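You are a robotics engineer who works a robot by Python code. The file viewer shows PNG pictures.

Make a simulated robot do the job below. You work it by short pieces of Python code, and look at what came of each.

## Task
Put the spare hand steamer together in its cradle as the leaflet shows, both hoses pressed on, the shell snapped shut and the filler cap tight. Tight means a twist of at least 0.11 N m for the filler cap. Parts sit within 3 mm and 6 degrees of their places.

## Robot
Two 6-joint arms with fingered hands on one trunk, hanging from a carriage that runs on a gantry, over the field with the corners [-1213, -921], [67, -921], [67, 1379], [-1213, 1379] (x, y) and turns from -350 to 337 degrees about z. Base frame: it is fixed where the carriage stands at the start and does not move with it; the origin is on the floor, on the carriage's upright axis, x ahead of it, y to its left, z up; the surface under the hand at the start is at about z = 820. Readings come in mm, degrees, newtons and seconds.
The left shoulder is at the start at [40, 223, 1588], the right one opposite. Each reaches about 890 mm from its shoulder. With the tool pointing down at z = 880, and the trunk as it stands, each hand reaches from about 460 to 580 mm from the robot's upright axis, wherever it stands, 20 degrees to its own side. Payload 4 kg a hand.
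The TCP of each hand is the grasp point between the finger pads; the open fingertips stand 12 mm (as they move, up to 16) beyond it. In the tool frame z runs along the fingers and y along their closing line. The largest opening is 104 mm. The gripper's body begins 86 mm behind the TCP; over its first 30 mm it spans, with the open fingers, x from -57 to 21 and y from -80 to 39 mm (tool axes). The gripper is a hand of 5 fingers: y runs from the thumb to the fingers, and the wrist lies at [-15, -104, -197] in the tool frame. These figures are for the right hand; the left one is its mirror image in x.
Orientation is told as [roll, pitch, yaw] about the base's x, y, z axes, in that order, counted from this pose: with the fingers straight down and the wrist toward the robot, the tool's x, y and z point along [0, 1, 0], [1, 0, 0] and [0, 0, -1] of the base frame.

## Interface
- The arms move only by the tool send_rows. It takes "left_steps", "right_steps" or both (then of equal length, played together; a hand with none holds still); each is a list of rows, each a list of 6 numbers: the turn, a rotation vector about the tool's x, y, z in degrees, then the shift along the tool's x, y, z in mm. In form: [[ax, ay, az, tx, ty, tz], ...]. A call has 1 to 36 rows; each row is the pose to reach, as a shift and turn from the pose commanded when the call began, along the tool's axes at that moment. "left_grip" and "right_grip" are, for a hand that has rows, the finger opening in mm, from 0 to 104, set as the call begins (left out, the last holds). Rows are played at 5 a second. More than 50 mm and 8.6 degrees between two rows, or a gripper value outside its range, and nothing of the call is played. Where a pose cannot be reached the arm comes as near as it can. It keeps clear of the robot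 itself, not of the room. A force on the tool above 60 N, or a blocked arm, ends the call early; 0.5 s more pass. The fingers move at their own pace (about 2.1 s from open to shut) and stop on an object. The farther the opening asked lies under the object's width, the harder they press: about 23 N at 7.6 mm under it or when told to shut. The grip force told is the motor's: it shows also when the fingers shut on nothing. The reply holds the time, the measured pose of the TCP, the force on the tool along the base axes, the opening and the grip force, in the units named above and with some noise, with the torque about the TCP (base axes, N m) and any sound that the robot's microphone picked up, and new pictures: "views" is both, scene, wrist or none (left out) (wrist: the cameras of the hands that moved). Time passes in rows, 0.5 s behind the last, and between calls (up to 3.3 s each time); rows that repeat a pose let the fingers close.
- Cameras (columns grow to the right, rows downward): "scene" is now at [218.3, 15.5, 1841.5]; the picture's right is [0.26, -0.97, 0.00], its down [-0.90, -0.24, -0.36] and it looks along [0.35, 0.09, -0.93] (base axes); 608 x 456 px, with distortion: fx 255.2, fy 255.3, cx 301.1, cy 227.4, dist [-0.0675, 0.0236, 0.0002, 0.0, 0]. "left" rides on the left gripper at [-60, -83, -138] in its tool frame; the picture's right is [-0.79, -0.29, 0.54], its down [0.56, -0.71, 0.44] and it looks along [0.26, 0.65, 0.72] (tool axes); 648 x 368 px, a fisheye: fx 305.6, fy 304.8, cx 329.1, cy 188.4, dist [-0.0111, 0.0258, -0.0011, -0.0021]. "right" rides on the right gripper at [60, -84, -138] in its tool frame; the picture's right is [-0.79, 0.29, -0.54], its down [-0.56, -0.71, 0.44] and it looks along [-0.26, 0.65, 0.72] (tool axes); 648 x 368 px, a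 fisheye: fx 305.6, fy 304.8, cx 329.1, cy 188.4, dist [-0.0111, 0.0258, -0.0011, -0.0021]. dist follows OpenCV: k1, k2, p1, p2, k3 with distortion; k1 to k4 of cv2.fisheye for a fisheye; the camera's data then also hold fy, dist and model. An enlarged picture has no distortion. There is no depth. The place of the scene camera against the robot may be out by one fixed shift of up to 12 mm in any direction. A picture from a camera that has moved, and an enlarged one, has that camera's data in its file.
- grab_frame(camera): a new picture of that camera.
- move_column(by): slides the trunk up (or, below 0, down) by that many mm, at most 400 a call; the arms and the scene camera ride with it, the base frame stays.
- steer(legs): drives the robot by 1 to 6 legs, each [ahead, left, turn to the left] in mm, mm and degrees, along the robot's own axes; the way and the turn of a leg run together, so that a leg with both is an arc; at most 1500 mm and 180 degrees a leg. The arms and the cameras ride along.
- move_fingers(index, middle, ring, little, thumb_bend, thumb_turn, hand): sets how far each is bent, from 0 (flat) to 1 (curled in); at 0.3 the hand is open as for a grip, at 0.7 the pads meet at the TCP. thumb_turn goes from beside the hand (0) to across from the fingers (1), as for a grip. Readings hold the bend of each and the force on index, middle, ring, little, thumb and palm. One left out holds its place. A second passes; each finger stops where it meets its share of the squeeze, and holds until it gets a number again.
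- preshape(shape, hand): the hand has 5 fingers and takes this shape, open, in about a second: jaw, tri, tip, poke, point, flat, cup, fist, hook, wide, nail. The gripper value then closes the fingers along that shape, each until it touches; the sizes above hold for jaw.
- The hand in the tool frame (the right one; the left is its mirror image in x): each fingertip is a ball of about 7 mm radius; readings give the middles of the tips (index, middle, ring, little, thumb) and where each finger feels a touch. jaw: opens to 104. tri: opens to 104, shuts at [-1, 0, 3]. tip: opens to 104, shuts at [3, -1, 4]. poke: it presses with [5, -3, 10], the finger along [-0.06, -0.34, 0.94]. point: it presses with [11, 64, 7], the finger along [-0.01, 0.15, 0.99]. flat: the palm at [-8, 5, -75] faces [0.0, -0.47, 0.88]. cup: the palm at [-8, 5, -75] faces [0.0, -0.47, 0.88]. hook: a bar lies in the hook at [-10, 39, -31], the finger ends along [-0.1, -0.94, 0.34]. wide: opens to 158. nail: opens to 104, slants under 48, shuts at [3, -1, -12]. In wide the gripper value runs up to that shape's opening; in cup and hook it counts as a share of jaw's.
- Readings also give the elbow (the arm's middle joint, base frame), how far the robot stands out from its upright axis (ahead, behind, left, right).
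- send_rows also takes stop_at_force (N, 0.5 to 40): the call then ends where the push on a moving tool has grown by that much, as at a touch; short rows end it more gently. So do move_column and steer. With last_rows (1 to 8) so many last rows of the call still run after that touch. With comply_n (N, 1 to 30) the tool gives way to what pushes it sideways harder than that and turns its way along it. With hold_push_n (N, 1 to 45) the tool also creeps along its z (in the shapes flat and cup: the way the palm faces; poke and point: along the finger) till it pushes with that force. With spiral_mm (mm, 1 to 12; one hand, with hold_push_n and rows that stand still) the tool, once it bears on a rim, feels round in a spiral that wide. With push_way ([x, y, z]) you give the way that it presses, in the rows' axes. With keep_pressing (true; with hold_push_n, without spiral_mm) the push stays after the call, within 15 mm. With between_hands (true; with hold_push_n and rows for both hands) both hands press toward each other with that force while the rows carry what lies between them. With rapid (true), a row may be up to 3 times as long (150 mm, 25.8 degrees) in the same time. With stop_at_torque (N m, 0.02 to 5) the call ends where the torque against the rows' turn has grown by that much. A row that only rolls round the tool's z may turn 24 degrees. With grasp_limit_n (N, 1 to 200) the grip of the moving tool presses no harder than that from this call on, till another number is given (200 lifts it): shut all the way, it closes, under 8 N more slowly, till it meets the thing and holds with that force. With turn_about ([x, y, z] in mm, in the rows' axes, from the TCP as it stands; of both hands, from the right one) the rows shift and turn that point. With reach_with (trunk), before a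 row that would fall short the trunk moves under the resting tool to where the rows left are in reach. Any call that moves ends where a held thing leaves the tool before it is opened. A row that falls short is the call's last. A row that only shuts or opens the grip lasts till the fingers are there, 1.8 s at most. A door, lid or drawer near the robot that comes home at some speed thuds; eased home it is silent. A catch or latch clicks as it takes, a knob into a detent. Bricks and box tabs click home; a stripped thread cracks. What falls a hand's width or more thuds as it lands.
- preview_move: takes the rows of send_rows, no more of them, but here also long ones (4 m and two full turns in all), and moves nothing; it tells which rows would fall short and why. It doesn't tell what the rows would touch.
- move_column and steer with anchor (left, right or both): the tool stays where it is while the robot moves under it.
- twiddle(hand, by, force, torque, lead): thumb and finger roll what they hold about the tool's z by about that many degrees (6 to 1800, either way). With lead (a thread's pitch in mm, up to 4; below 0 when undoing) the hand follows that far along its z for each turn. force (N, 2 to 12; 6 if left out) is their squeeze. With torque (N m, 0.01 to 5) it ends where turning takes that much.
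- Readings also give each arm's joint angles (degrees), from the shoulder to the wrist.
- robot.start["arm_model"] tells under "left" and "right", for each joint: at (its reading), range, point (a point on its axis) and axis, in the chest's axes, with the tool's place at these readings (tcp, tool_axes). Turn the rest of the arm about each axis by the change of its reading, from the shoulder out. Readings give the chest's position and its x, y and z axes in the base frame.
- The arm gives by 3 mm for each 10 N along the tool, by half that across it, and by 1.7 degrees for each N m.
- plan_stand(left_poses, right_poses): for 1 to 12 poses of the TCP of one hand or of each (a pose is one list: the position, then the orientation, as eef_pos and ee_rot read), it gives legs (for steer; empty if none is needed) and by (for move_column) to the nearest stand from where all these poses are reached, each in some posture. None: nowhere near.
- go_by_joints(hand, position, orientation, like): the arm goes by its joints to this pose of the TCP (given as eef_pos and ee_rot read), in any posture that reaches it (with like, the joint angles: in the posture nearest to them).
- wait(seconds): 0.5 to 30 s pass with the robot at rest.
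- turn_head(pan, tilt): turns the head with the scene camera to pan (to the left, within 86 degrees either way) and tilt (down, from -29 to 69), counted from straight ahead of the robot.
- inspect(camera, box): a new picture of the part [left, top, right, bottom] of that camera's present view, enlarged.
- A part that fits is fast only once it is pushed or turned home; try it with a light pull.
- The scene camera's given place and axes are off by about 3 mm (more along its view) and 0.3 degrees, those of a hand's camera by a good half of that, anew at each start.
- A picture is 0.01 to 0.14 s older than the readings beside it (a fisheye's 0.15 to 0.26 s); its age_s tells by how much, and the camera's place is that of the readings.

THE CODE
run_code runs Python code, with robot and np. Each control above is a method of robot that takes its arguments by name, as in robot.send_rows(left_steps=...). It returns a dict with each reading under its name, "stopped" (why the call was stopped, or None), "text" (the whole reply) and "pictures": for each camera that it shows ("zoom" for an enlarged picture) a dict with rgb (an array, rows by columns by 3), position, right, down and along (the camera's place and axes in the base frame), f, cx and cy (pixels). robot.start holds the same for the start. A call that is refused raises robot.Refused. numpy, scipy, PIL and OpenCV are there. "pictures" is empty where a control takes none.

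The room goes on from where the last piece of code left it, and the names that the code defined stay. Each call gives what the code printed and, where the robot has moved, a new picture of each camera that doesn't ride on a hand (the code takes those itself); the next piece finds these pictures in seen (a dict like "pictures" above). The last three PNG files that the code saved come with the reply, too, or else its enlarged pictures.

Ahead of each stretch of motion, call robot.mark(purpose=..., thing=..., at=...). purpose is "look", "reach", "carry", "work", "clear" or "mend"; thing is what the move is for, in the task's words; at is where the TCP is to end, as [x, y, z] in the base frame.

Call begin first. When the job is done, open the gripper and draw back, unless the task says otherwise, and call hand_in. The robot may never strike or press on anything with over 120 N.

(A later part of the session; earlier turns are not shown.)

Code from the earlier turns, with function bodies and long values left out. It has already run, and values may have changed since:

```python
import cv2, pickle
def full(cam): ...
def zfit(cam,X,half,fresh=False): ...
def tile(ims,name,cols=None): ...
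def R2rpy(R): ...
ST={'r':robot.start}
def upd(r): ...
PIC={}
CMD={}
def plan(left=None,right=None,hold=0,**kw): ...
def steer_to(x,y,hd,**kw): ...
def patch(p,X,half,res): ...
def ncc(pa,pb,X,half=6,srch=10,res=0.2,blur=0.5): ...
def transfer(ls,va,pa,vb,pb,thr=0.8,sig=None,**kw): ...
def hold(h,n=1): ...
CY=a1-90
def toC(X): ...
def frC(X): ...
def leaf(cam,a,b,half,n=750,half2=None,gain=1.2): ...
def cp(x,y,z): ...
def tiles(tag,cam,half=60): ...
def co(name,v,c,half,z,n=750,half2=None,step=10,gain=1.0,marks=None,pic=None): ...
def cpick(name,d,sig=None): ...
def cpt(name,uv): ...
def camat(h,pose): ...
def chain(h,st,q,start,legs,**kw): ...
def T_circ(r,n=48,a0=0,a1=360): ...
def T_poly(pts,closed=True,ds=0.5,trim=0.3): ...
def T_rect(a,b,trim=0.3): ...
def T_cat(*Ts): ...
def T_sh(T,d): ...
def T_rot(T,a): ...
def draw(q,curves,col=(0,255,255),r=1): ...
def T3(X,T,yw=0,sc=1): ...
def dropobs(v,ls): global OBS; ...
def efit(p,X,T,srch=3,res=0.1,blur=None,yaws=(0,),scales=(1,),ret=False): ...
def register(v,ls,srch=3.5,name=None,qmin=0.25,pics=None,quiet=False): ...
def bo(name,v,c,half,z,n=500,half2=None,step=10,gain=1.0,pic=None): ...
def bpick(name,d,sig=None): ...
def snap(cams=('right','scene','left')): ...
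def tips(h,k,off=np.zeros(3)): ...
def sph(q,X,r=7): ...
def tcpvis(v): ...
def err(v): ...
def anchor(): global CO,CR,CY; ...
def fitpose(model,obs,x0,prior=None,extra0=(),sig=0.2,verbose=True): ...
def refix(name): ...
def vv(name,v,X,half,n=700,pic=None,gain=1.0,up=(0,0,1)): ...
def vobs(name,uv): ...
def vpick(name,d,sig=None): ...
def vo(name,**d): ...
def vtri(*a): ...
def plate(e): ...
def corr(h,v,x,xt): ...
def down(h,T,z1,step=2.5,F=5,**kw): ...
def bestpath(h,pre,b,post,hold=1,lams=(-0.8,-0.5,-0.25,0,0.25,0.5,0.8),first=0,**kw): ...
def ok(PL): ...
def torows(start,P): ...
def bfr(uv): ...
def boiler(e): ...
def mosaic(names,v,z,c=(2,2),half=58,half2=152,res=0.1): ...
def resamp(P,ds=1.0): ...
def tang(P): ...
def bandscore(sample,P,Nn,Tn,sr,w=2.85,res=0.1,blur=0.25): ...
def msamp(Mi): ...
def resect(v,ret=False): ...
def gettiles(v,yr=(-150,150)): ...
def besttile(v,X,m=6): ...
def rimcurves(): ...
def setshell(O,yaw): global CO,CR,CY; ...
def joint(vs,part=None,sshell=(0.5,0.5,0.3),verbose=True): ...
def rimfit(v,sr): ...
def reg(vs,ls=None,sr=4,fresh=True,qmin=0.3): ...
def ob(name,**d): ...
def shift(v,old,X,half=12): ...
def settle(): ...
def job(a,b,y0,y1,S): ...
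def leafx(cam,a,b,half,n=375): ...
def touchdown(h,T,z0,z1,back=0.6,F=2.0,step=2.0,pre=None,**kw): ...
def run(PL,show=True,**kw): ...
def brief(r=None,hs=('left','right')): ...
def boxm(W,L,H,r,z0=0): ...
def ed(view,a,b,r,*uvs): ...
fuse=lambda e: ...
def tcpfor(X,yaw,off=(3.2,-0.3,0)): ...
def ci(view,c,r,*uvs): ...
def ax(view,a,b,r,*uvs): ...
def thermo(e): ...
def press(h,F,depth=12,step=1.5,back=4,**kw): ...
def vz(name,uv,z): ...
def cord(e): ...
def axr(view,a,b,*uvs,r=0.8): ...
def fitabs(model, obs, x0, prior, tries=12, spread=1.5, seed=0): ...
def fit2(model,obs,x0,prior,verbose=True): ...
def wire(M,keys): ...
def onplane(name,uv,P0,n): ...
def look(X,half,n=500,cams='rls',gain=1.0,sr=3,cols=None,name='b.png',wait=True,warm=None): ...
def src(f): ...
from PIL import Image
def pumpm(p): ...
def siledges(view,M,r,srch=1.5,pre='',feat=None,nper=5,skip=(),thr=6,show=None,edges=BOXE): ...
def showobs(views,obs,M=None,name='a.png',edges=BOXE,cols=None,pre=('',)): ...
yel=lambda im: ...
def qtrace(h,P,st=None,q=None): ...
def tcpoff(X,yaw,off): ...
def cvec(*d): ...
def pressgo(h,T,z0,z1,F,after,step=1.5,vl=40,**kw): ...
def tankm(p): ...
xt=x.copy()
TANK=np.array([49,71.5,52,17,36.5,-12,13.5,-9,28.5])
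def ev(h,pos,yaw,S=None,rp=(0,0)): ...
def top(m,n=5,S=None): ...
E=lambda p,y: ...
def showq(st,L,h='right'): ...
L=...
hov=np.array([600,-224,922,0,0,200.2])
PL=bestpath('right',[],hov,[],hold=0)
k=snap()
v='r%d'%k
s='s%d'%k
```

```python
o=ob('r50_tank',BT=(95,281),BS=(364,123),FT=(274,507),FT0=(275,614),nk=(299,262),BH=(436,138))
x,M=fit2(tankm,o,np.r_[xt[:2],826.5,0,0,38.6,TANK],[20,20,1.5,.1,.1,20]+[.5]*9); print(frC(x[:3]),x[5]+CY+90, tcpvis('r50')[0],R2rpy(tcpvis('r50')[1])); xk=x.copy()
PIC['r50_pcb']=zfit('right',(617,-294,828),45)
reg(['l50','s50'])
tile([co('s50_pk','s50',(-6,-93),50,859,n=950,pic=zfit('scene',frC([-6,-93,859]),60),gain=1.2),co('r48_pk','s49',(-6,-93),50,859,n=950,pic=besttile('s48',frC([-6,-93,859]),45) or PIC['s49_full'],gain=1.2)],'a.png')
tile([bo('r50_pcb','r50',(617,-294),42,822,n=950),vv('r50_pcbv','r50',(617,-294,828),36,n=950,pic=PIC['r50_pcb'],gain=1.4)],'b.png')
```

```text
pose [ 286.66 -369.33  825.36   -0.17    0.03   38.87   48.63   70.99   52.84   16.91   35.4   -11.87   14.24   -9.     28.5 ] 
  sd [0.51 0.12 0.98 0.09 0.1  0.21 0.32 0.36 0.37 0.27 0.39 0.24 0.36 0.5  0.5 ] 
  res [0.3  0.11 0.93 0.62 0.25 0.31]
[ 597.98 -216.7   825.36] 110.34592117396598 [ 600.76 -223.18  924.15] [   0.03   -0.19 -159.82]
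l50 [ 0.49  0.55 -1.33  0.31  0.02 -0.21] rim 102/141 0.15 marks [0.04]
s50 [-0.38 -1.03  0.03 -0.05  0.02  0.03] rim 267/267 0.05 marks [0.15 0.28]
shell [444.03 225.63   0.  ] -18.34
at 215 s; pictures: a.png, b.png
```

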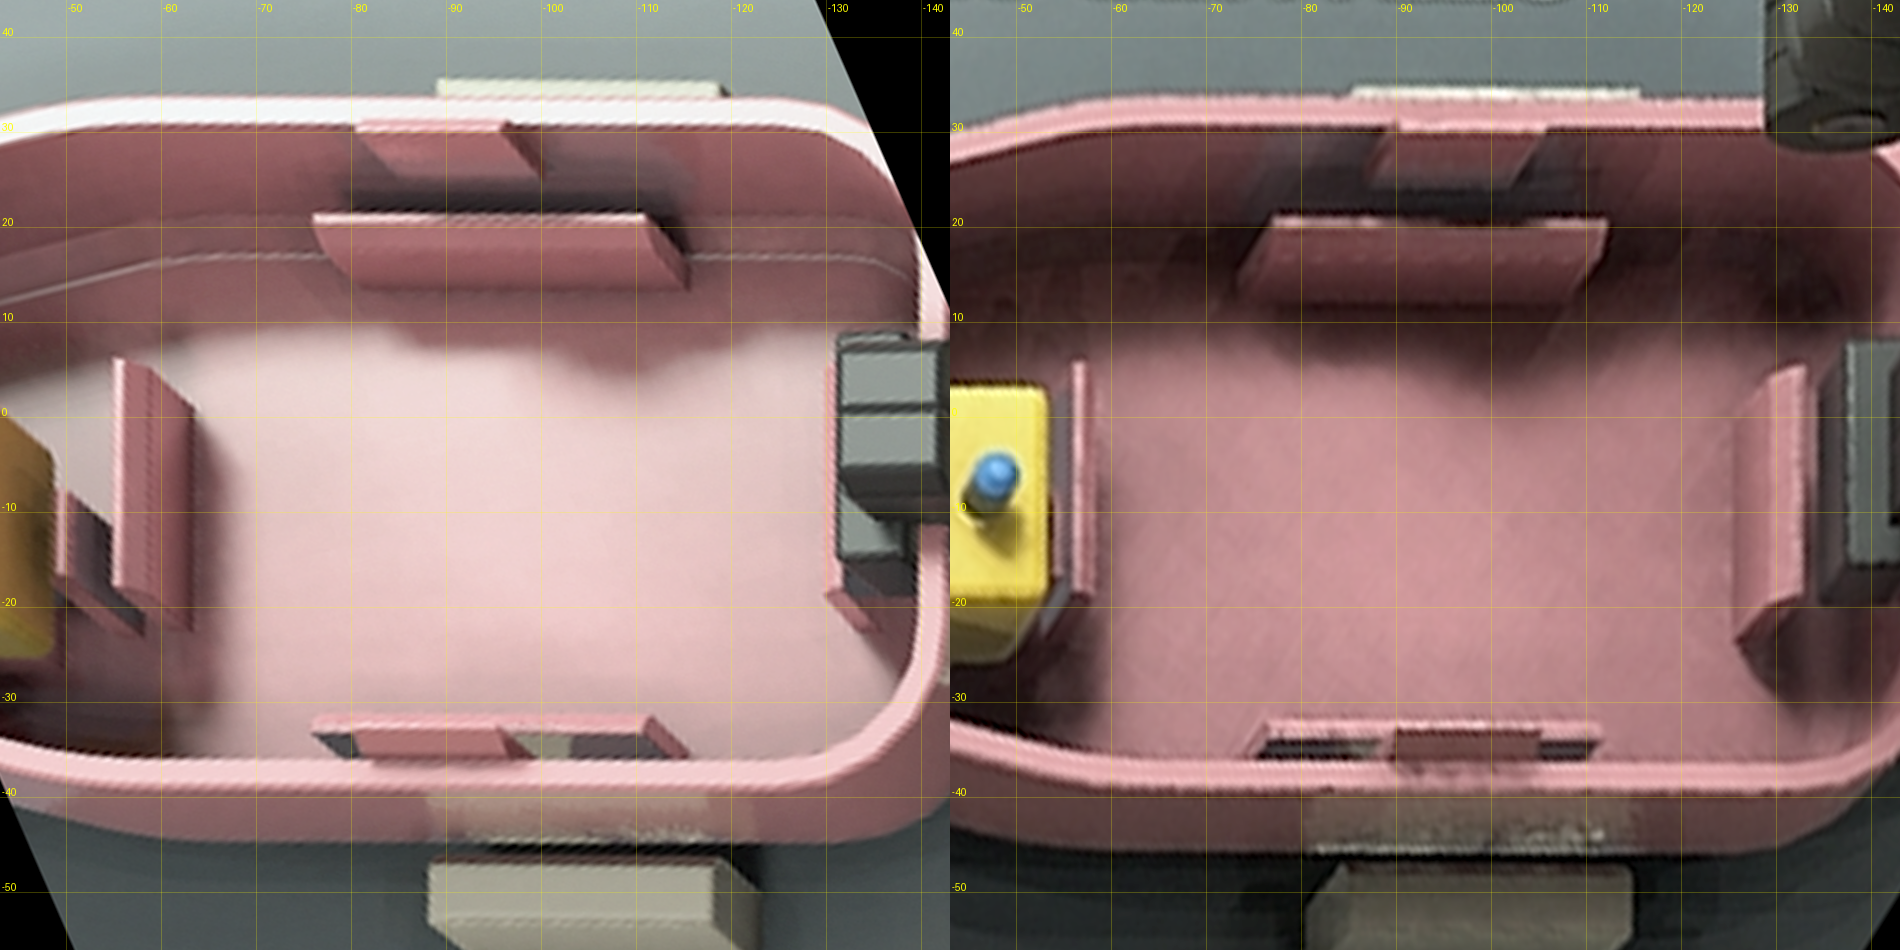

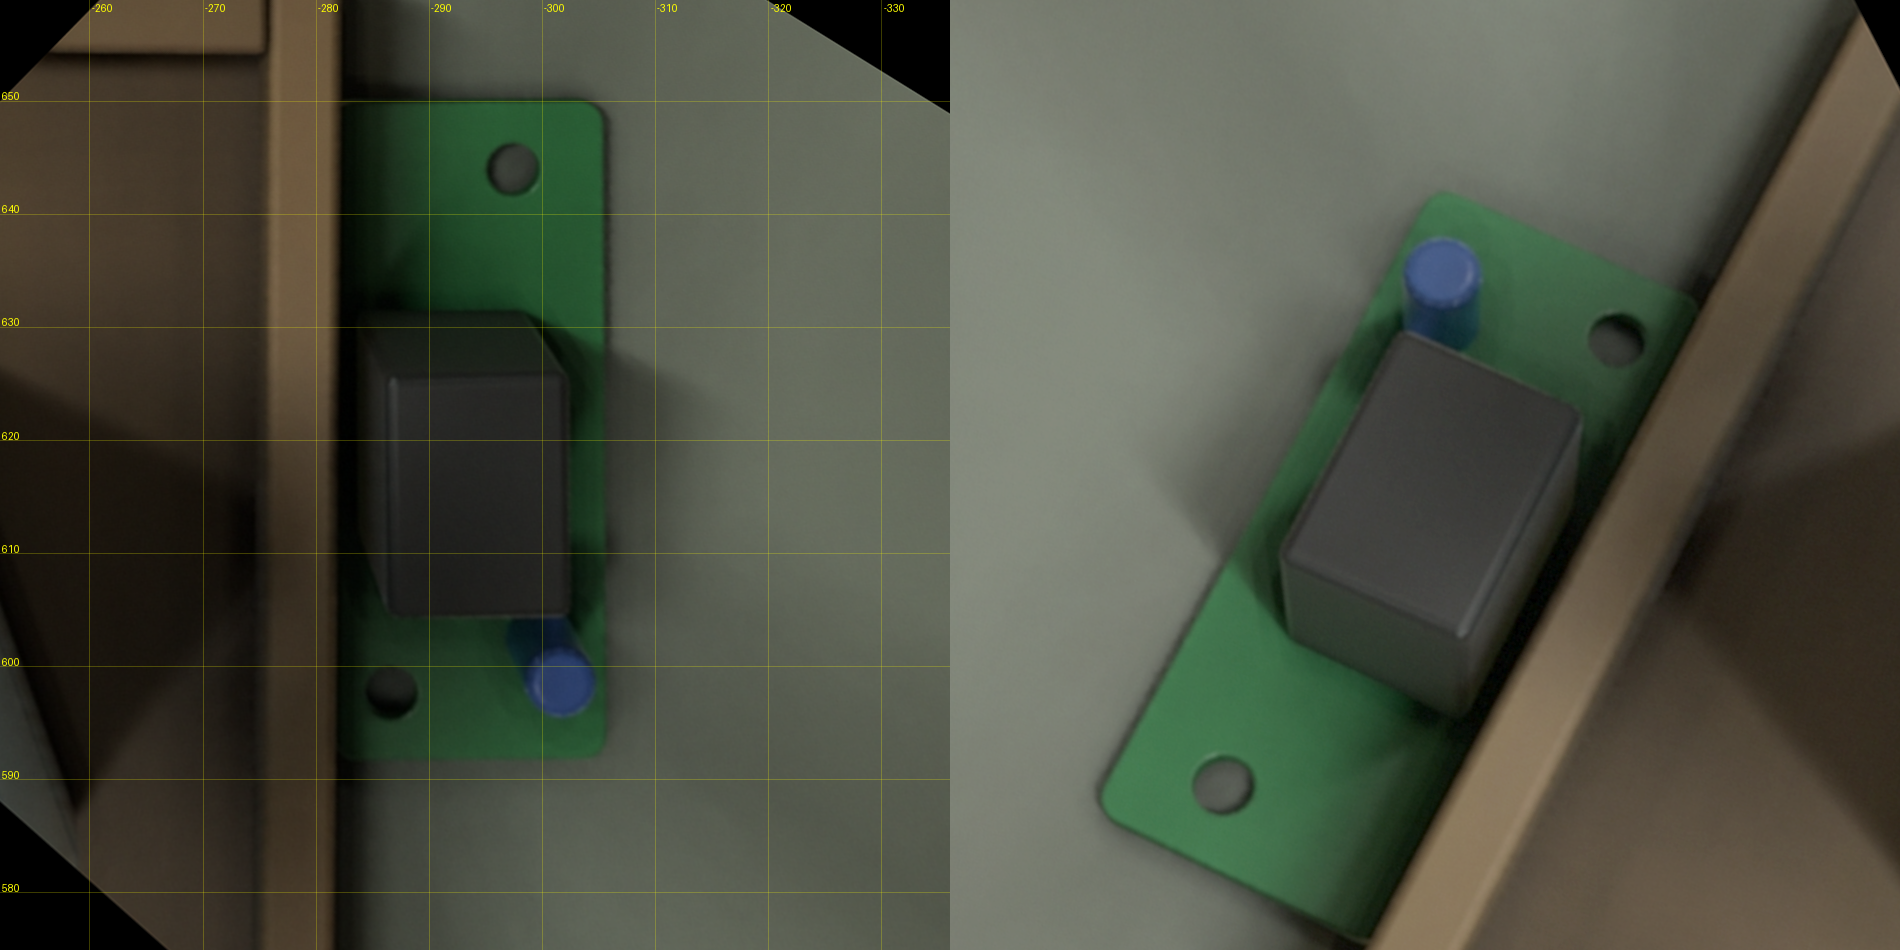

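```python
p=full('scene'); a=p['rgb'].astype(int); b=PIC['s50_full']['rgb'].astype(int)
D=cv2.GaussianBlur(np.abs(a-b).max(2).astype(np.float32),(0,0),1); print(D.max(), np.argwhere(D>25)[:,::-1][:20])
p2=full('right'); D2=cv2.GaussianBlur(np.abs(p2['rgb'].astype(int)-PIC['r50_full']['rgb'].astype(int)).max(2).astype(np.float32),(0,0),1); print(D2.max())
p3=full('left'); D3=cv2.GaussianBlur(np.abs(p3['rgb'].astype(int)-PIC['l50_full']['rgb'].astype(int)).max(2).astype(np.float32),(0,0),1); print(D3.max())
tile([Image.fromarray(p['rgb']),Image.fromarray(np.clip(D*5,0,255).astype(np.uint8)).convert('RGB'),Image.fromarray(np.clip(D3*5,0,255).astype(np.uint8)).convert('RGB')],'a.png')
```

```text
14.348305 []
63.12461
20.02562
at 217 s; pictures: a.png
```

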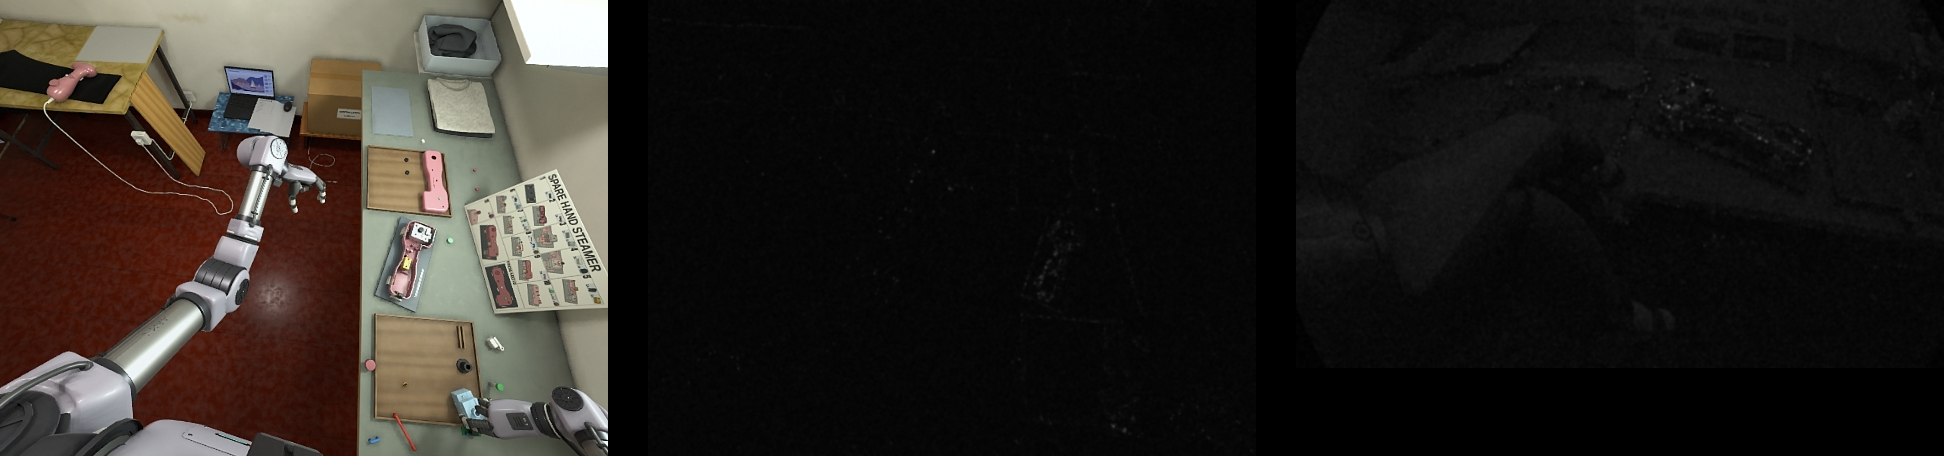

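```python
tv,Rv=tcpvis('r50'); G=CMD['right'].copy(); G[:3]+=np.array([598.1,-220.9,870])-tv; G[5]+=0.2; print(G)
mid=G.copy(); mid[2]+=30
r=run(plan(right=[mid,G],vl=16),right_grip=66,stop_at_force=6)
r=run(hold('right',1),right_grip=0,grasp_limit_n=20); print(r['right_fingertips'],r['right_finger forces'])
Y=CY+90
H=tcpoff(frC([-6,-93.5-4,878]),Y+90,(0,-1.4,44.6)); H2=H.copy(); H2[2]+=22
up=CMD['right'].copy(); up[2]+=55
PL=bestpath('right',[up],H2,[H],hold=0); ok(PL); print(qtrace('right',PL['right']).round(0)); print(np.array([toC(w[:3]) for w in PL['right']]).round(0))
```

```text
[ 597.34 -221.72  867.85    0.      0.    200.4 ]
t 222.2 stopped:  | base [54.2, -250.3, 80.5] z 1497.2
  right [597.2, -220.8, 869.0] [-0.1, -0.4, -159.8] F [0.6, 1.0, 0.1] open 65.1 grip 0.0 m-c [-0.1  0.9  1.1]
t 224.1 stopped:  | base [54.2, -250.3, 80.5] z 1497.2
  right [597.0, -221.0, 869.0] [0.0, -0.4, -159.8] F [0.5, 0.2, -0.5] open 39.3 grip 19.7 m-c [-0.3  0.7  1.1]
  + right_mean force [-0.04, -0.1, 0.23]
  + right_touch [[7.6, 23.0, 3.9], [-9.7, 23.2, 4.1], None, None, [-1.3, -24.7, 3.8]]
[[8.1, 26.9, 4.1], [-10.0, 27.1, 3.7], [-26.5, -7.2, -61.4], [-42.2, -10.0, -67.1], [-0.7, -30.5, 3.1]] [9.6, 9.2, 0.0, 0.0, 18.5, 0.0]
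lam 0 right rows 14 margins [34. 39. 50. 72. 24. 31.] err 0.0 maxdq 7 qend [ 11.  16.  80.  52. -88. -84.] elbow [ 388. -175. 1178.] wrist [ 510.  117. 1120.]
[[ -25.   50.   77.   83.  -84. -141.    0.]
 [ -31.   56.   84.   89.  -81. -138.    0.]
 [ -32.   58.   89.   92.  -79. -130.    0.]
 [ -27.   56.   91.   89.  -81. -123.    0.]
 [ -23.   52.   92.   87.  -83. -117.    0.]
 [ -18.   48.   93.   83.  -85. -110.    0.]
 [ -14.   44.   94.   79.  -87. -104.    0.]
 [ -10.   39.   94.   75.  -88.  -99.    0.]
 [  -5.   34.   93.   71.  -90.  -94.    0.]
 [  -1.   29.   92.   66.  -91.  -90.    0.]
 [   3.   25.   90.   62.  -91.  -86.    0.]
 [   7.   20.   87.   57.  -91.  -83.    0.]
 [  10.   17.   83.   53.  -89.  -82.    0.]
 [  11.   16.   80.   52.  -88.  -84.    0.]]
[[ 286. -376.  881.]
 [ 286. -376.  908.]
 [ 264. -355.  924.]
 [ 236. -328.  927.]
 [ 208. -302.  929.]
 [ 180. -275.  931.]
 [ 152. -249.  933.]
 [ 124. -222.  935.]
 [  96. -195.  937.]
 [  68. -169.  939.]
 [  40. -142.  941.]
 [  12. -116.  943.]
 [  -6.  -99.  935.]
 [  -7.  -97.  923.]]
at 224 s; pictures: scene
```

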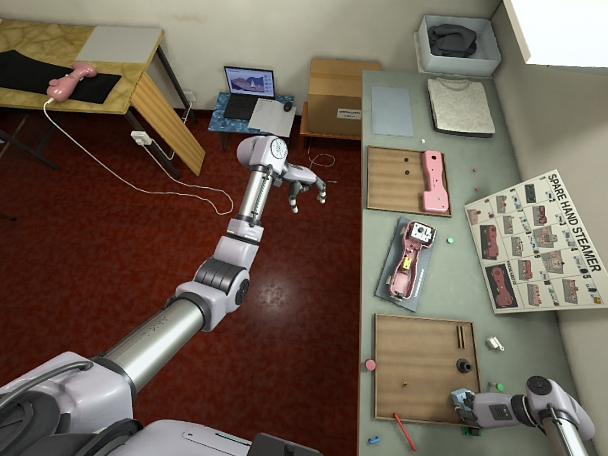

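```python
robot.mark(purpose='carry',thing='tank',at=[float(H[0]),float(H[1]),893.0])
r=run(PL)
V=look([-6,-93,898],60,n=660,gain=1.1); print(err(V[0]))
```

```text
t 227.4 stopped:  | base [54.2, -250.4, 80.5] z 1497.2
  right [407.1, 136.8, 923.4] [0.2, -0.1, 161.6] F [-1.1, -0.8, -0.7] open 38.4 grip 19.8 m-c [0.8 1.4 0.8]
  + right_touch [[8.7, 22.9, 4.1], [-9.7, 22.9, 4.2], None, None, [-0.4, -25.6, 2.7]]
snap 51
r51 [ 1.41 -1.15 -1.34 -0.03 -0.09  0.2 ] rim 98/105 0.07 marks [0.18 0.54]
l51 [-1.88  2.08 -1.86 -0.04 -0.04  0.03] rim 226/230 0.09 marks [0.68 0.03 0.07 0.12 0.17]
s51 [-0.12 -0.47 -0.31 -0.03  0.02 -0.04] rim 194/197 0.06 marks [0.21]
shell [444.55 225.94   0.  ] -18.45
[ 1.31  0.97 -0.41]
at 228 s; pictures: scene, b.png
```

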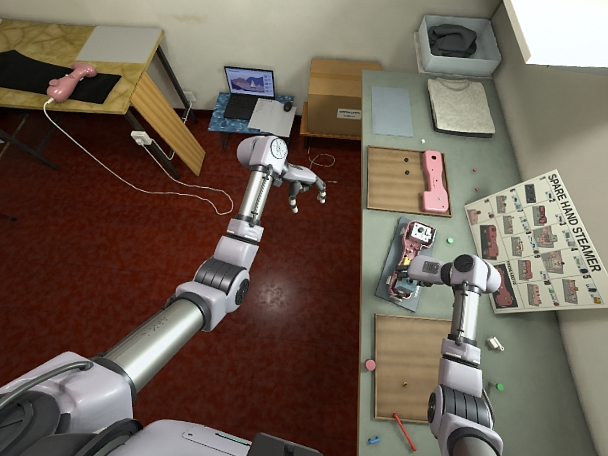

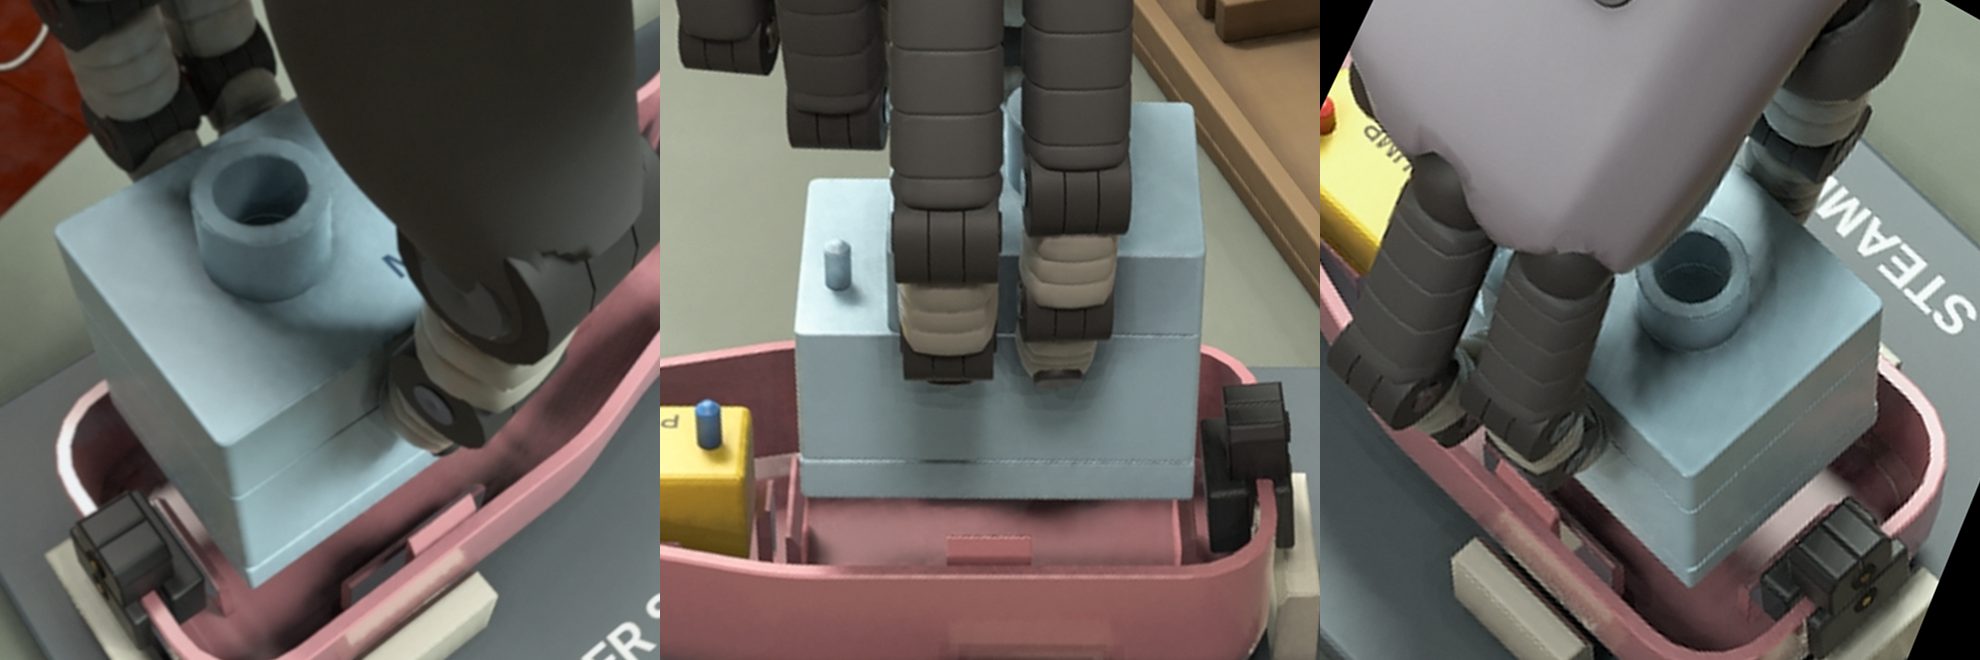

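```python
def tankb(p):
    W,L,H,S,H1,ny,nh,px,py=p; d=boxm(W,L,H,1.5); d.update(nk=(0,ny,H+nh),pt=(px,py,H1+9),pb=(px,py,H1)); return d
blu=lambda im:im[...,2]-im[...,0]
o=ob('r51v',nk=(261,190))+ob('l51v',pt=(178,242),pb=(178,284))+ob('s51v',nk=(372,268))
o+=ed('r51v','BT1','BT0',1.5,(75,295))+ed('r51v','BT0','FT0',1.5,(220,545))+ed('r51v','FT0','FH0',1.5,(300,555))+ed('l51v','BT0','BT1',1.5,(539,400))+ed('l51v','BT0','BH0',1.5,(200,497),(480,498))+ed('l51v','BH0','BH1',1.5,(139,420))+ed('s51v','FT1','FT0',1.5,(559,360))+ed('s51v','FT0','BT0',1.5,(470,501))+ed('s51v','BT0','BH0',1.5,(320,538))
x,M=fit2(tankb,o,[-6,-93.5,878,0,0,0,*xk[6:]],[5]*6+[1]*9)
for it in range(2):
    o2=o[:4]+sum([siledges(v+'v',M,1.5,srch=0.9,feat=blu,thr=4,nper=8,skip=[('FH1','BH1'),('FH1','FH0')]) for v in V],[])
    x,M=fit2(tankb,o2,x,[5]*6+[1]*9,verbose=it==1)
showobs([v+'v' for v in V],o2,M,name='a.png')
```

```text
pose [ -5.43 -94.27 877.78   0.01  -1.31   0.02  48.92  69.93  52.7   16.91  36.54 -10.34  14.1   -8.15  27.89] 
  sd [0.22 0.18 0.3  0.33 0.29 0.31 0.44 0.23 0.75 1.   0.63 0.34 0.75 0.82 0.22] 
  res [0.06 0.17 0.13 0.14 0.35 0.05 0.29 0.44 0.22 0.04 0.06 0.88 0.31 0.42]
pose [ -6.26 -94.36 877.95   0.53  -0.42  -0.69  48.6   69.94  53.01  16.91  36.13  -9.63  13.75  -8.48  28.22] 
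  sd [0.2  0.08 0.16 0.12 0.29 0.15 0.3  0.09 0.4  1.   0.6  0.22 0.42 0.82 0.16] 
  res [0.03 0.09 0.1  0.23 0.12 0.12 0.01 0.06 0.22 0.45 0.29 0.2  0.19 0.08 0.   0.1  0.11 0.21 0.22 0.18 0.22 0.18 0.31 0.17 0.13 0.26 0.15 0.02 0.02 0.16 0.16
 0.08 0.   0.51 0.16 0.08 0.1  0.11 0.13 0.05 0.07 0.   0.04 0.01 0.06 0.02 0.07 0.18 0.04 0.11 0.24 0.19 0.13 0.08 0.12 0.03 0.   0.06 0.12]
at 228 s; pictures: a.png
```

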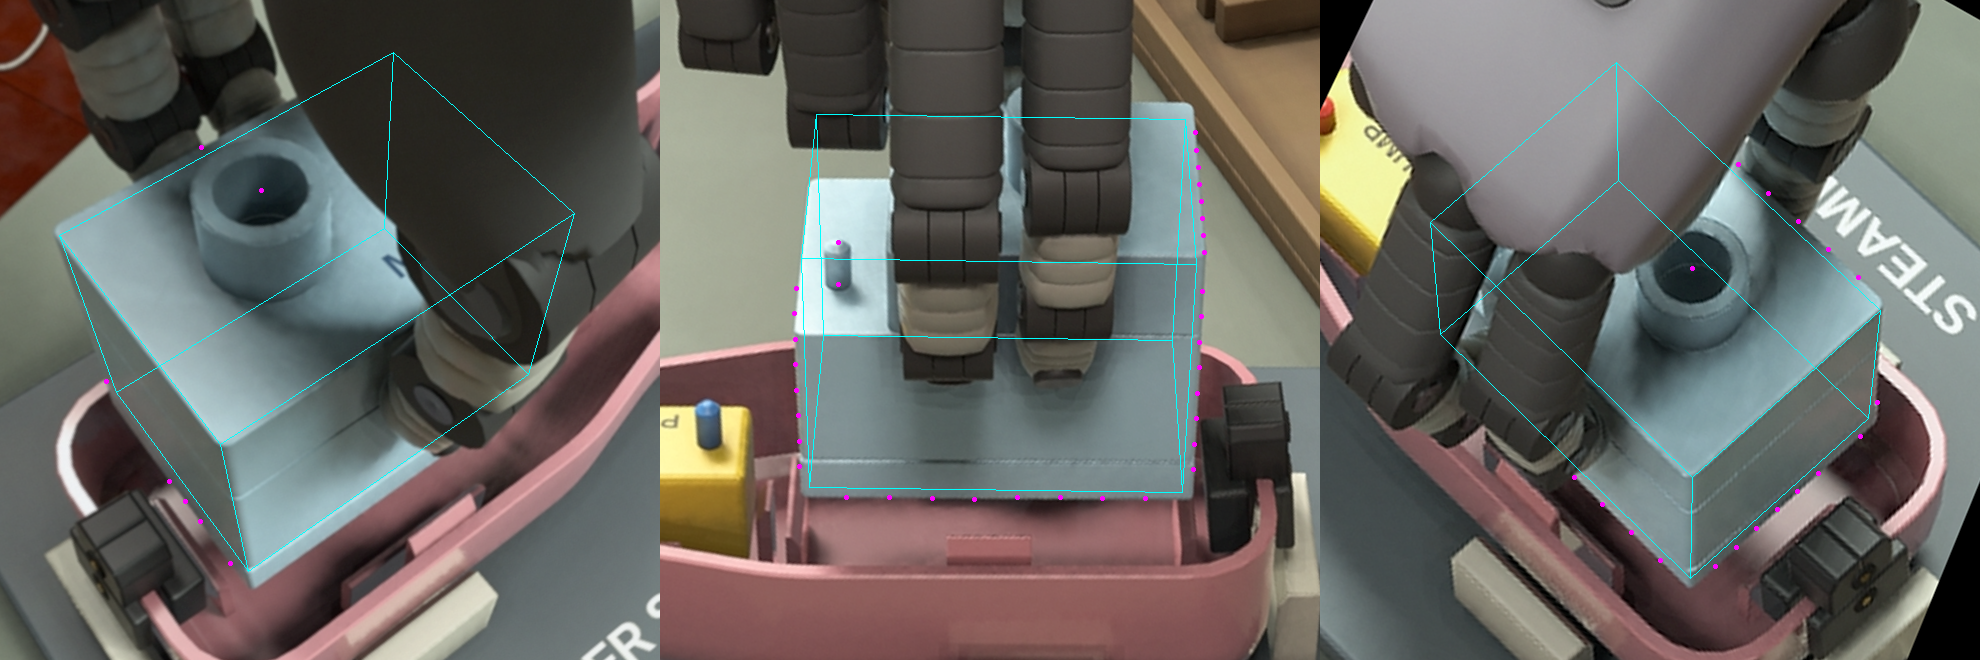

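```python
xk2=x.copy(); x[:6]=[-5.9,-94.3,877.9,0.3,-0.7,-0.35]
T=corr('right',V[0],x,[-6,-93.5,847,0,0,0]); print(T)
r=touchdown('right',T,T[2]+20,T[2]-5,back=1.0,F=5,step=2.5)
print(r['stopped'],r['right_touch'],CMD['right'][2]-T[2])
```

```text
[407.08 136.24 891.72   0.29  -0.7  162.  ]
t 230.7 stopped:  | base [54.2, -250.3, 80.5] z 1497.2
  right [408.2, 137.2, 887.3] [0.5, -0.6, 161.8] F [0.9, -0.1, -0.8] open 38.4 grip 20.4 m-c [ 1.1  1.  -0.4]
  + right_touch [[8.1, 21.8, 4.2], [-9.5, 22.2, 3.8], None, None, [-1.6, -25.6, 3.0]]
None [[8.1, 21.8, 4.2], [-9.5, 22.2, 3.8], None, None, [-1.6, -25.6, 3.0]] -4.0
at 231 s; pictures: scene
```

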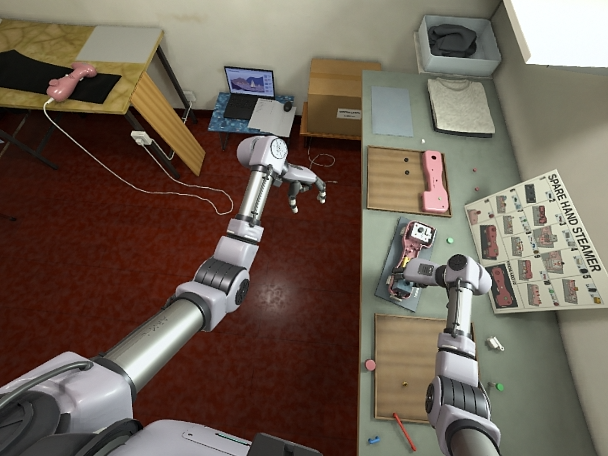

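```python
robot.mark(purpose='work',thing='tank',at=[float(v) for v in CMD['right'][:3]])
r=press('right',20,depth=12,back=4.5,right_grip=0,grasp_limit_n=30)
print([l for l in r['text'].split('\n') if 'heard' in l or 'touch' in l])
V=look([-6,-93,880],60,n=660,gain=1.1); print(err(V[0]))
```

```text
t 233.5 stopped:  | base [54.2, -250.3, 80.5] z 1497.2
  right [407.9, 136.2, 890.6] [0.5, -0.5, 161.7] F [0.3, -0.8, -0.2] open 37.9 grip 23.0 m-c [0. 0. 0.]
  + right_touch [[8.5, 22.2, 4.0], [-9.1, 22.7, 4.2], None, None, [-0.9, -25.6, 2.8]]
  + a touch in row 7; it went on from row 9 
['right_touch: [[8.5, 22.2, 4.0], [-9.1, 22.7, 4.2], -, -, [-0.9, -25.6, 2.8]]', 'a touch in row 7; it went on from row 9']
snap 52
r52 [-0.78  0.88 -1.21  0.06 -0.01  0.11] rim 137/140 0.06 marks [0.18 0.04 0.15 0.25]
l52 [-1.15  1.7  -1.92 -0.06 -0.07  0.03] rim 226/235 0.12 marks [0.9  0.03 0.09 0.08 0.44]
s52 [ 0.34 -0.85  0.04 -0.04 -0.01 -0.04] rim 200/201 0.07 marks [0.12]
shell [445.29 225.73   0.  ] -18.73
[-1.02  0.87 -0.86]
at 234 s; pictures: scene, b.png
```

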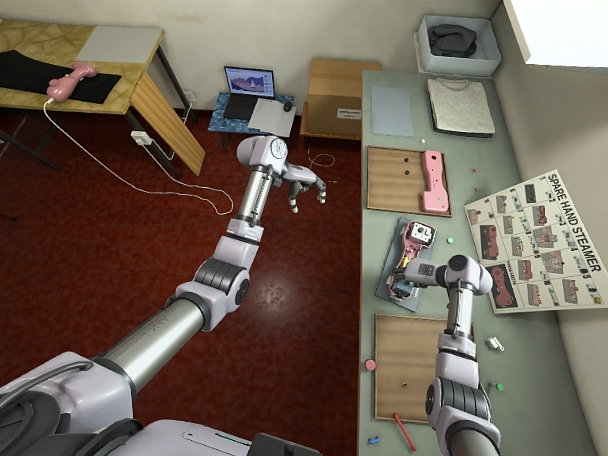

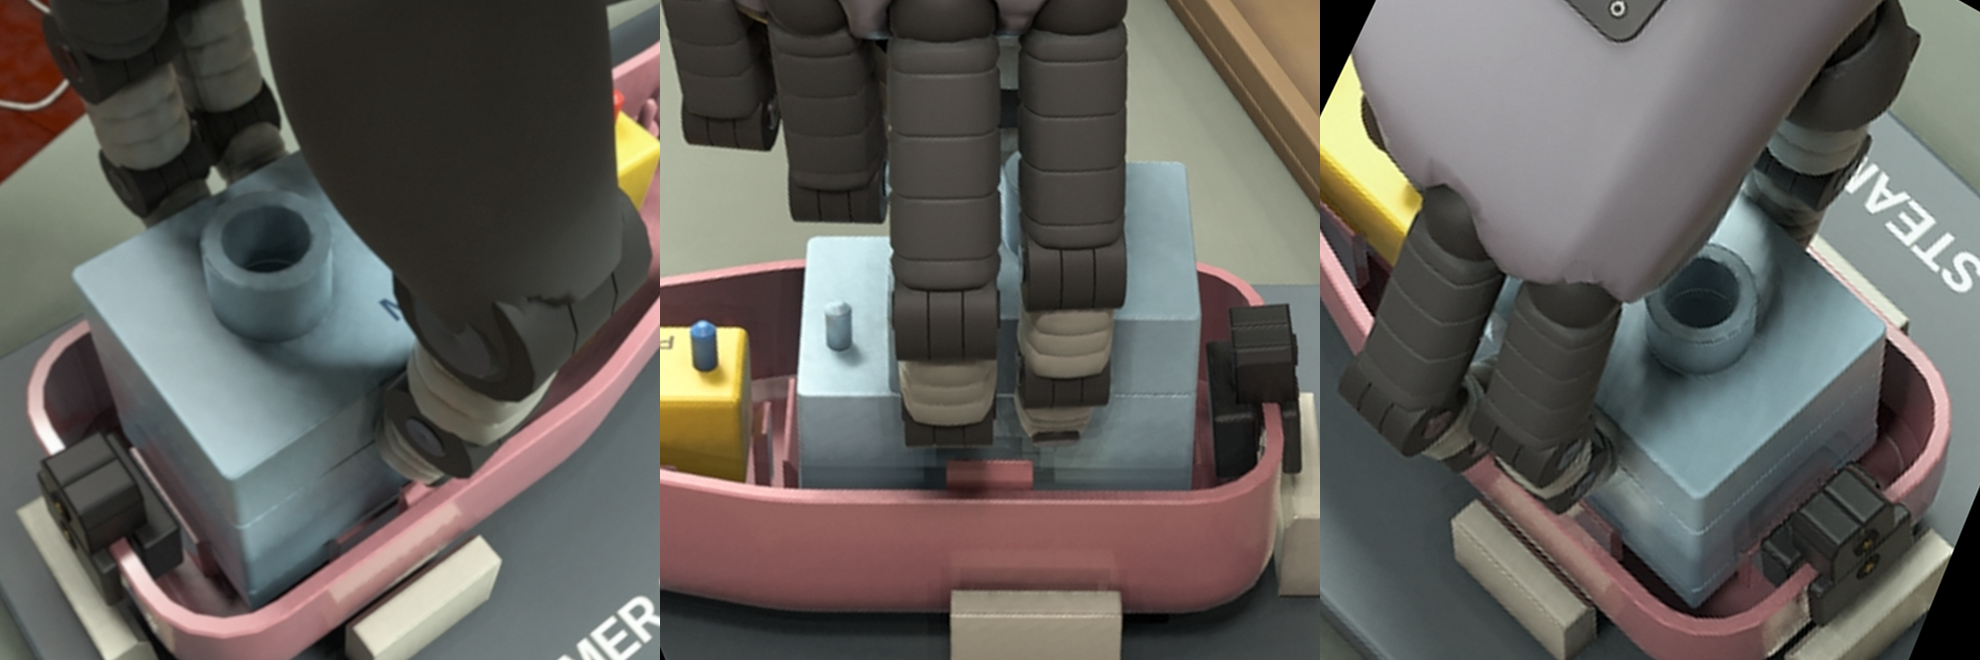

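```python
T=CMD['right'].copy(); T[2]-=3
robot.mark(purpose='carry',thing='tank',at=[float(v) for v in T[:3]])
r=run({'right':T[None]})
robot.mark(purpose='clear',thing='tank',at=[float(v) for v in T[:3]+[0,0,50]])
r=run(hold('right',1),right_grip=62,grasp_limit_n=200)
up=CMD['right'].copy(); up[2]+=52
TIPC=(2.7,-1,0)
hov=tcpoff([621.3-0.8,-289.2-1,874],166.5,TIPC); h2=hov.copy(); h2[2]+=25
robot.mark(purpose='reach',thing='circuit board',at=[float(hov[0]),float(hov[1]),838.0])
PL=bestpath('right',[up],h2,[hov],hold=0); ok(PL); print(PL['right'].round(0))
r=run(PL,right_grip=70)
r=upd(robot.preshape(shape='tip',hand='right')); settle(); brief(); print(ST['r']['right_fingertips'])
k=snap(); v='r%d'%k
tile([vv(v+'_pcb',v,(621,-293,828),38,n=950,gain=1.4),vv('l%d_tank'%k,'l%d'%k,frC([-6,-93,880]),60,n=950)],'a.png')
```

```text
t 234.4 stopped:  | base [54.2, -250.3, 80.5] z 1497.2
  right [408.2, 135.8, 886.4] [0.5, -0.5, 161.7] F [-0.3, -0.2, -0.3] open 37.9 grip 23.3 m-c [ 0.3 -0.4 -1.2]
  + right_touch [[8.0, 22.9, 4.1], [-9.9, 21.8, 4.1], None, None, [-0.4, -26.4, 3.6]]
t 235.9 stopped:  | base [54.2, -250.3, 80.5] z 1497.2
  right [408.2, 135.7, 886.6] [0.6, -0.5, 161.7] F [-0.5, -0.1, -0.2] open 61.5 grip 0.0 m-c [ 0.3 -0.5 -1. ]
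  + right_mean force [-0.01, 0.15, -0.09]
lam 0 right rows 16 margins [22. 38. 45. 45. 26. 34.] err 0.0 maxdq 8 qend [ -36.   56.   65.  113.  -67. -138.] elbow [ 547. -384. 1325.] wrist [ 725. -297. 1071.]
[[ 408.  136.  900.    0.   -0.  162.]
 [ 408.  135.  927.    0.   -0.  162.]
 [ 423.  106.  937.    0.   -0.  162.]
 [ 440.   72.  933.    0.   -0.  162.]
 [ 457.   38.  930.    0.   -0.  163.]
 [ 474.    4.  927.    0.   -0.  163.]
 [ 491.  -30.  924.    0.   -0.  164.]
 [ 508.  -64.  920.    0.   -0.  164.]
 [ 525.  -98.  917.    0.   -0.  164.]
 [ 542. -132.  914.    0.   -0.  165.]
 [ 559. -166.  911.    0.   -0.  165.]
 [ 577. -200.  907.    0.   -0.  166.]
 [ 594. -234.  904.    0.   -0.  166.]
 [ 611. -268.  901.    0.   -0.  166.]
 [ 620. -286.  887.    0.   -0.  166.]
 [ 620. -287.  874.    0.    0.  166.]]
t 239.6 stopped:  | base [54.2, -250.3, 80.5] z 1497.2
  right [620.6, -285.7, 872.2] [-0.2, -0.3, 166.6] F [0.4, -0.3, -0.2] open 68.8 grip 0.1 m-c [ 0.4  1.6 -1.8]
t 241.0 stopped:  | base [54.2, -250.3, 80.5] z 1497.2
  left [63.0, 308.1, 1058.8] [-27.9, 3.6, 32.5] F [0.5, 0.2, -0.1] open 71.8 grip 0.0 m-c [ 0.1 -0.2  0.1]
  right [620.7, -285.7, 872.4] [-0.1, -0.2, 166.6] F [0.7, 0.1, -0.4] open 94.2 grip 0.0 m-c [ 0.5  1.6 -1.6]
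  + left_mean force [0.15, -0.28, -0.07]
  + right_mean force [-0.19, -0.07, 0.32]
[[11.0, 58.3, 2.7], [-9.9, -4.9, -46.3], [-25.9, -7.3, -55.6], [-41.9, -10.2, -62.1], [0.2, -59.1, 2.0]]
snap 53
at 242 s; pictures: scene, a.png
```

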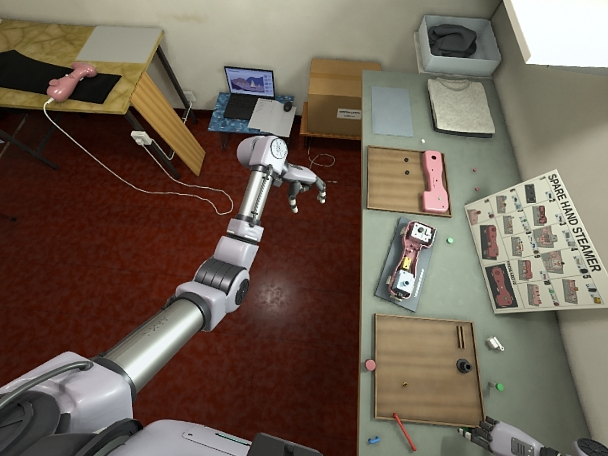

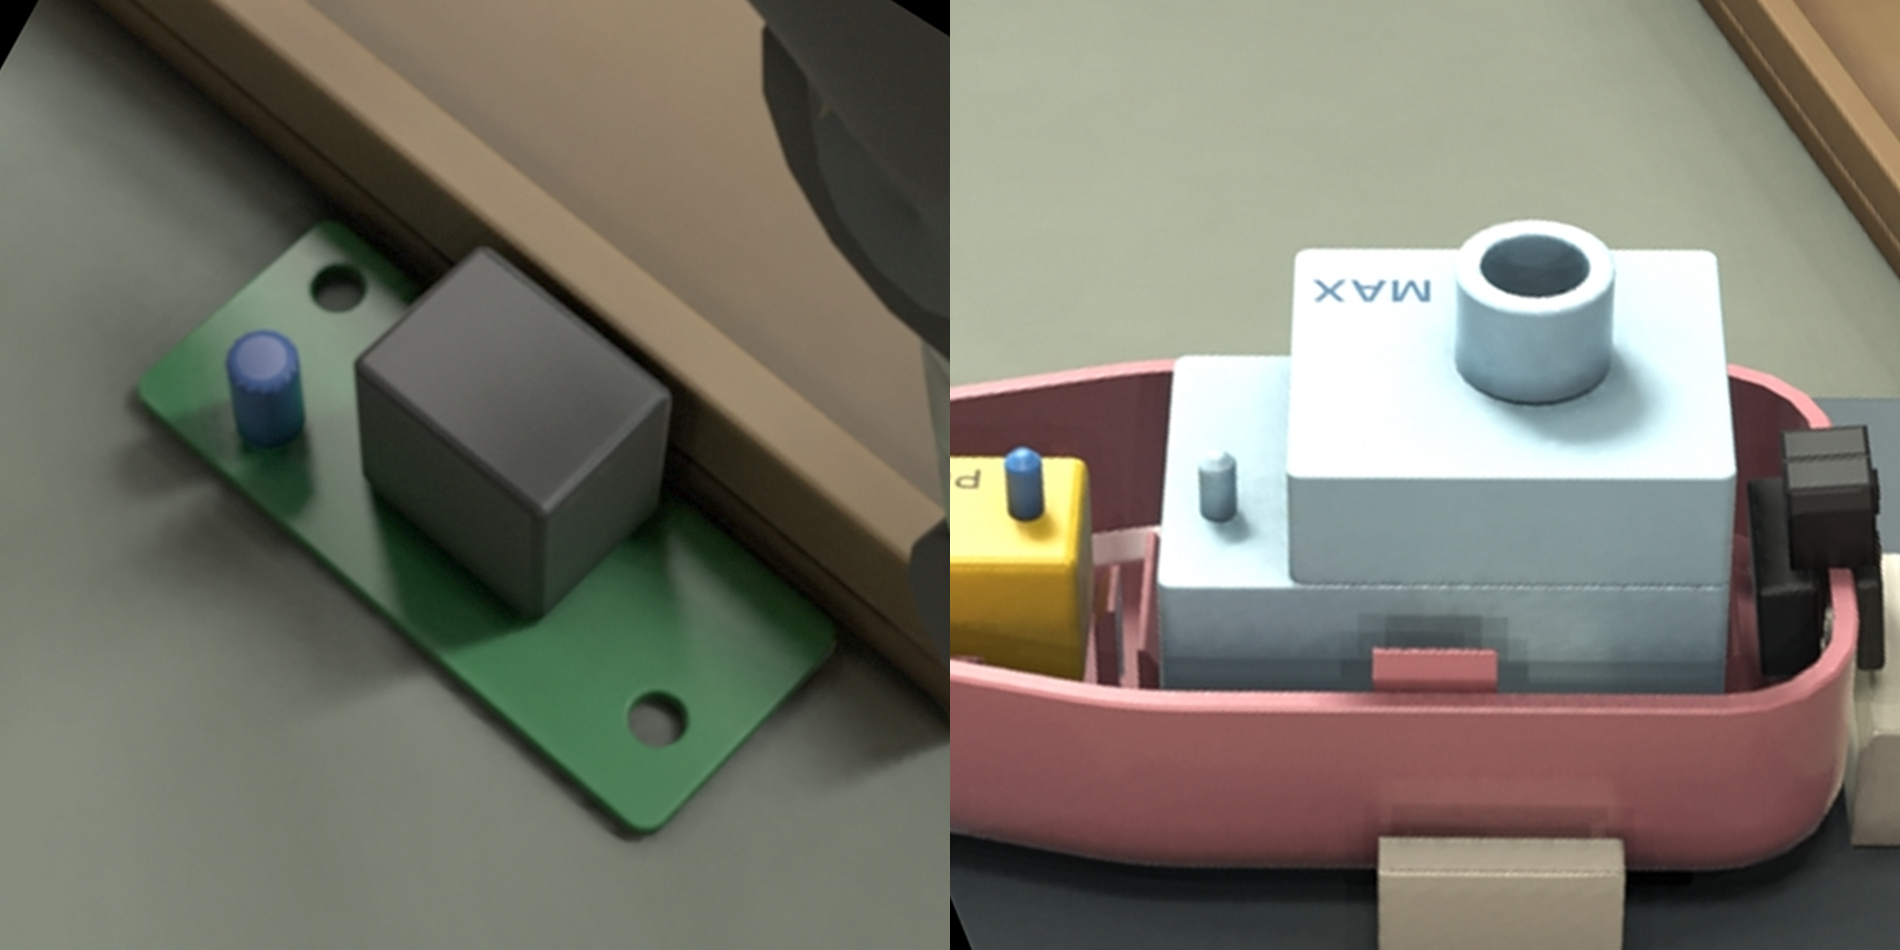

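```python
def pcbm(p):
    rx,ry,W,L,H,cx,cy,ch,hx,hy=p; d={k:tuple(np.array(w)+[rx,ry,0]) for k,w in boxm(W,L,H,0.6).items()}
    d.update(A=(hx,hy,0),B=(-hx,-hy,0),ct=(cx,cy,ch),cb=(cx,cy,0)); return d
o53=ob('r53_pcb',A=(338,287),B=(657,717),ct=(263,358),cb=(269,417),FH1=(485,253),BH1=(362,365),BT1=(542,509),FT1=(666,399),BT0=(539,612),BH0=(369,476))
o50=ob('r50_pcbv',A=(666,339),B=(273,784),ct=(493,273),BH1=(458,337),FH1=(626,414),FT1=(513,633),BT1=(337,555),FT0=(511,711),BT0=(343,629))
x0=np.r_[toC([621,-292,822.5]),0,0,108.6,0.7,0,14.7,20,16,-7.5,19,10,5.5,23.05]
x,M=fit2(pcbm,o53+o50,x0,[9,9,5,.1,.1,9]+[5]*8+[.1,.05]); print(frC(x[:3]),x[5]+CY+90)
x,M=fit2(pcbm,o53,x,[9,9,5,.1,.1,9]+[.5]*8+[.05,.02]); print(frC(x[:3]),x[5]+CY+90); PCB=x[6:].copy(); xb=x.copy()
print({k:frC(M[k]).round(1) for k in('tc','ct','A','B')}); tv,Rv=tcpvis('r53'); print(tv,R2rpy(Rv))
zb=x[2]
print('wall', [frC(vz('r53_pcb',uv,zb+13)).round(1) for uv in((300,78),(800,478),(400,88),(800,408))],[frC(vz('r53_pcb',uv,zb-1.6)).round(1) for uv in((200,100),(900,680))])
tile([bo('r53_pcb','r53',(621,-290),35,zb+x[10],n=950)],'a.png')
```

```text
pose [ 333.08 -433.49  824.03   -0.02    0.03  109.07    1.13   -0.98   14.87   19.68   18.68   -7.34   18.07    9.37    5.48   23.02] 
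  sd [0.13 0.1  0.22 0.1  0.1  0.23 0.12 0.14 0.12 0.13 0.27 0.18 0.2  0.42 0.08 0.05] 
  res [0.14 0.05 0.07 0.12 0.09 0.21 0.25 0.41 0.32 0.33 0.09 0.2  0.05 0.36 0.21 0.16 0.08 0.15 0.57]
[ 621.58 -291.74  824.03] 180.34444135394847
pose [ 332.91 -433.37  823.51   -0.03    0.04  109.17    1.14   -1.11   14.77   19.72   18.78   -7.34   18.17    9.45    5.49   23.02] 
  sd [0.54 0.31 1.13 0.1  0.1  0.29 0.18 0.17 0.2  0.19 0.3  0.21 0.23 0.36 0.05 0.02] 
  res [0.06 0.07 0.09 0.09 0.08 0.1  0.26 0.25 0.21 0.26]
[ 621.46 -291.57  823.51] 180.44327285589338
{'tc': array([ 622.6, -290.4,  842.3]), 'ct': array([ 603.3, -299. ,  833. ]), 'A': array([ 598.4, -286.3,  823.5]), 'B': array([ 644.5, -296.9,  823.5])}
[ 621.17 -285.38  874.41] [ -0.01  -0.14 166.6 ]
wall [array([ 587.9, -279.3,  836.5]), array([ 642.3, -279.3,  836.5]), array([ 594.6, -274.3,  836.5]), array([ 638.3, -274.7,  836.5])] [array([ 574.8, -280.2,  821.9]), array([ 655.9, -280.7,  821.9])]
at 242 s; pictures: a.png
```

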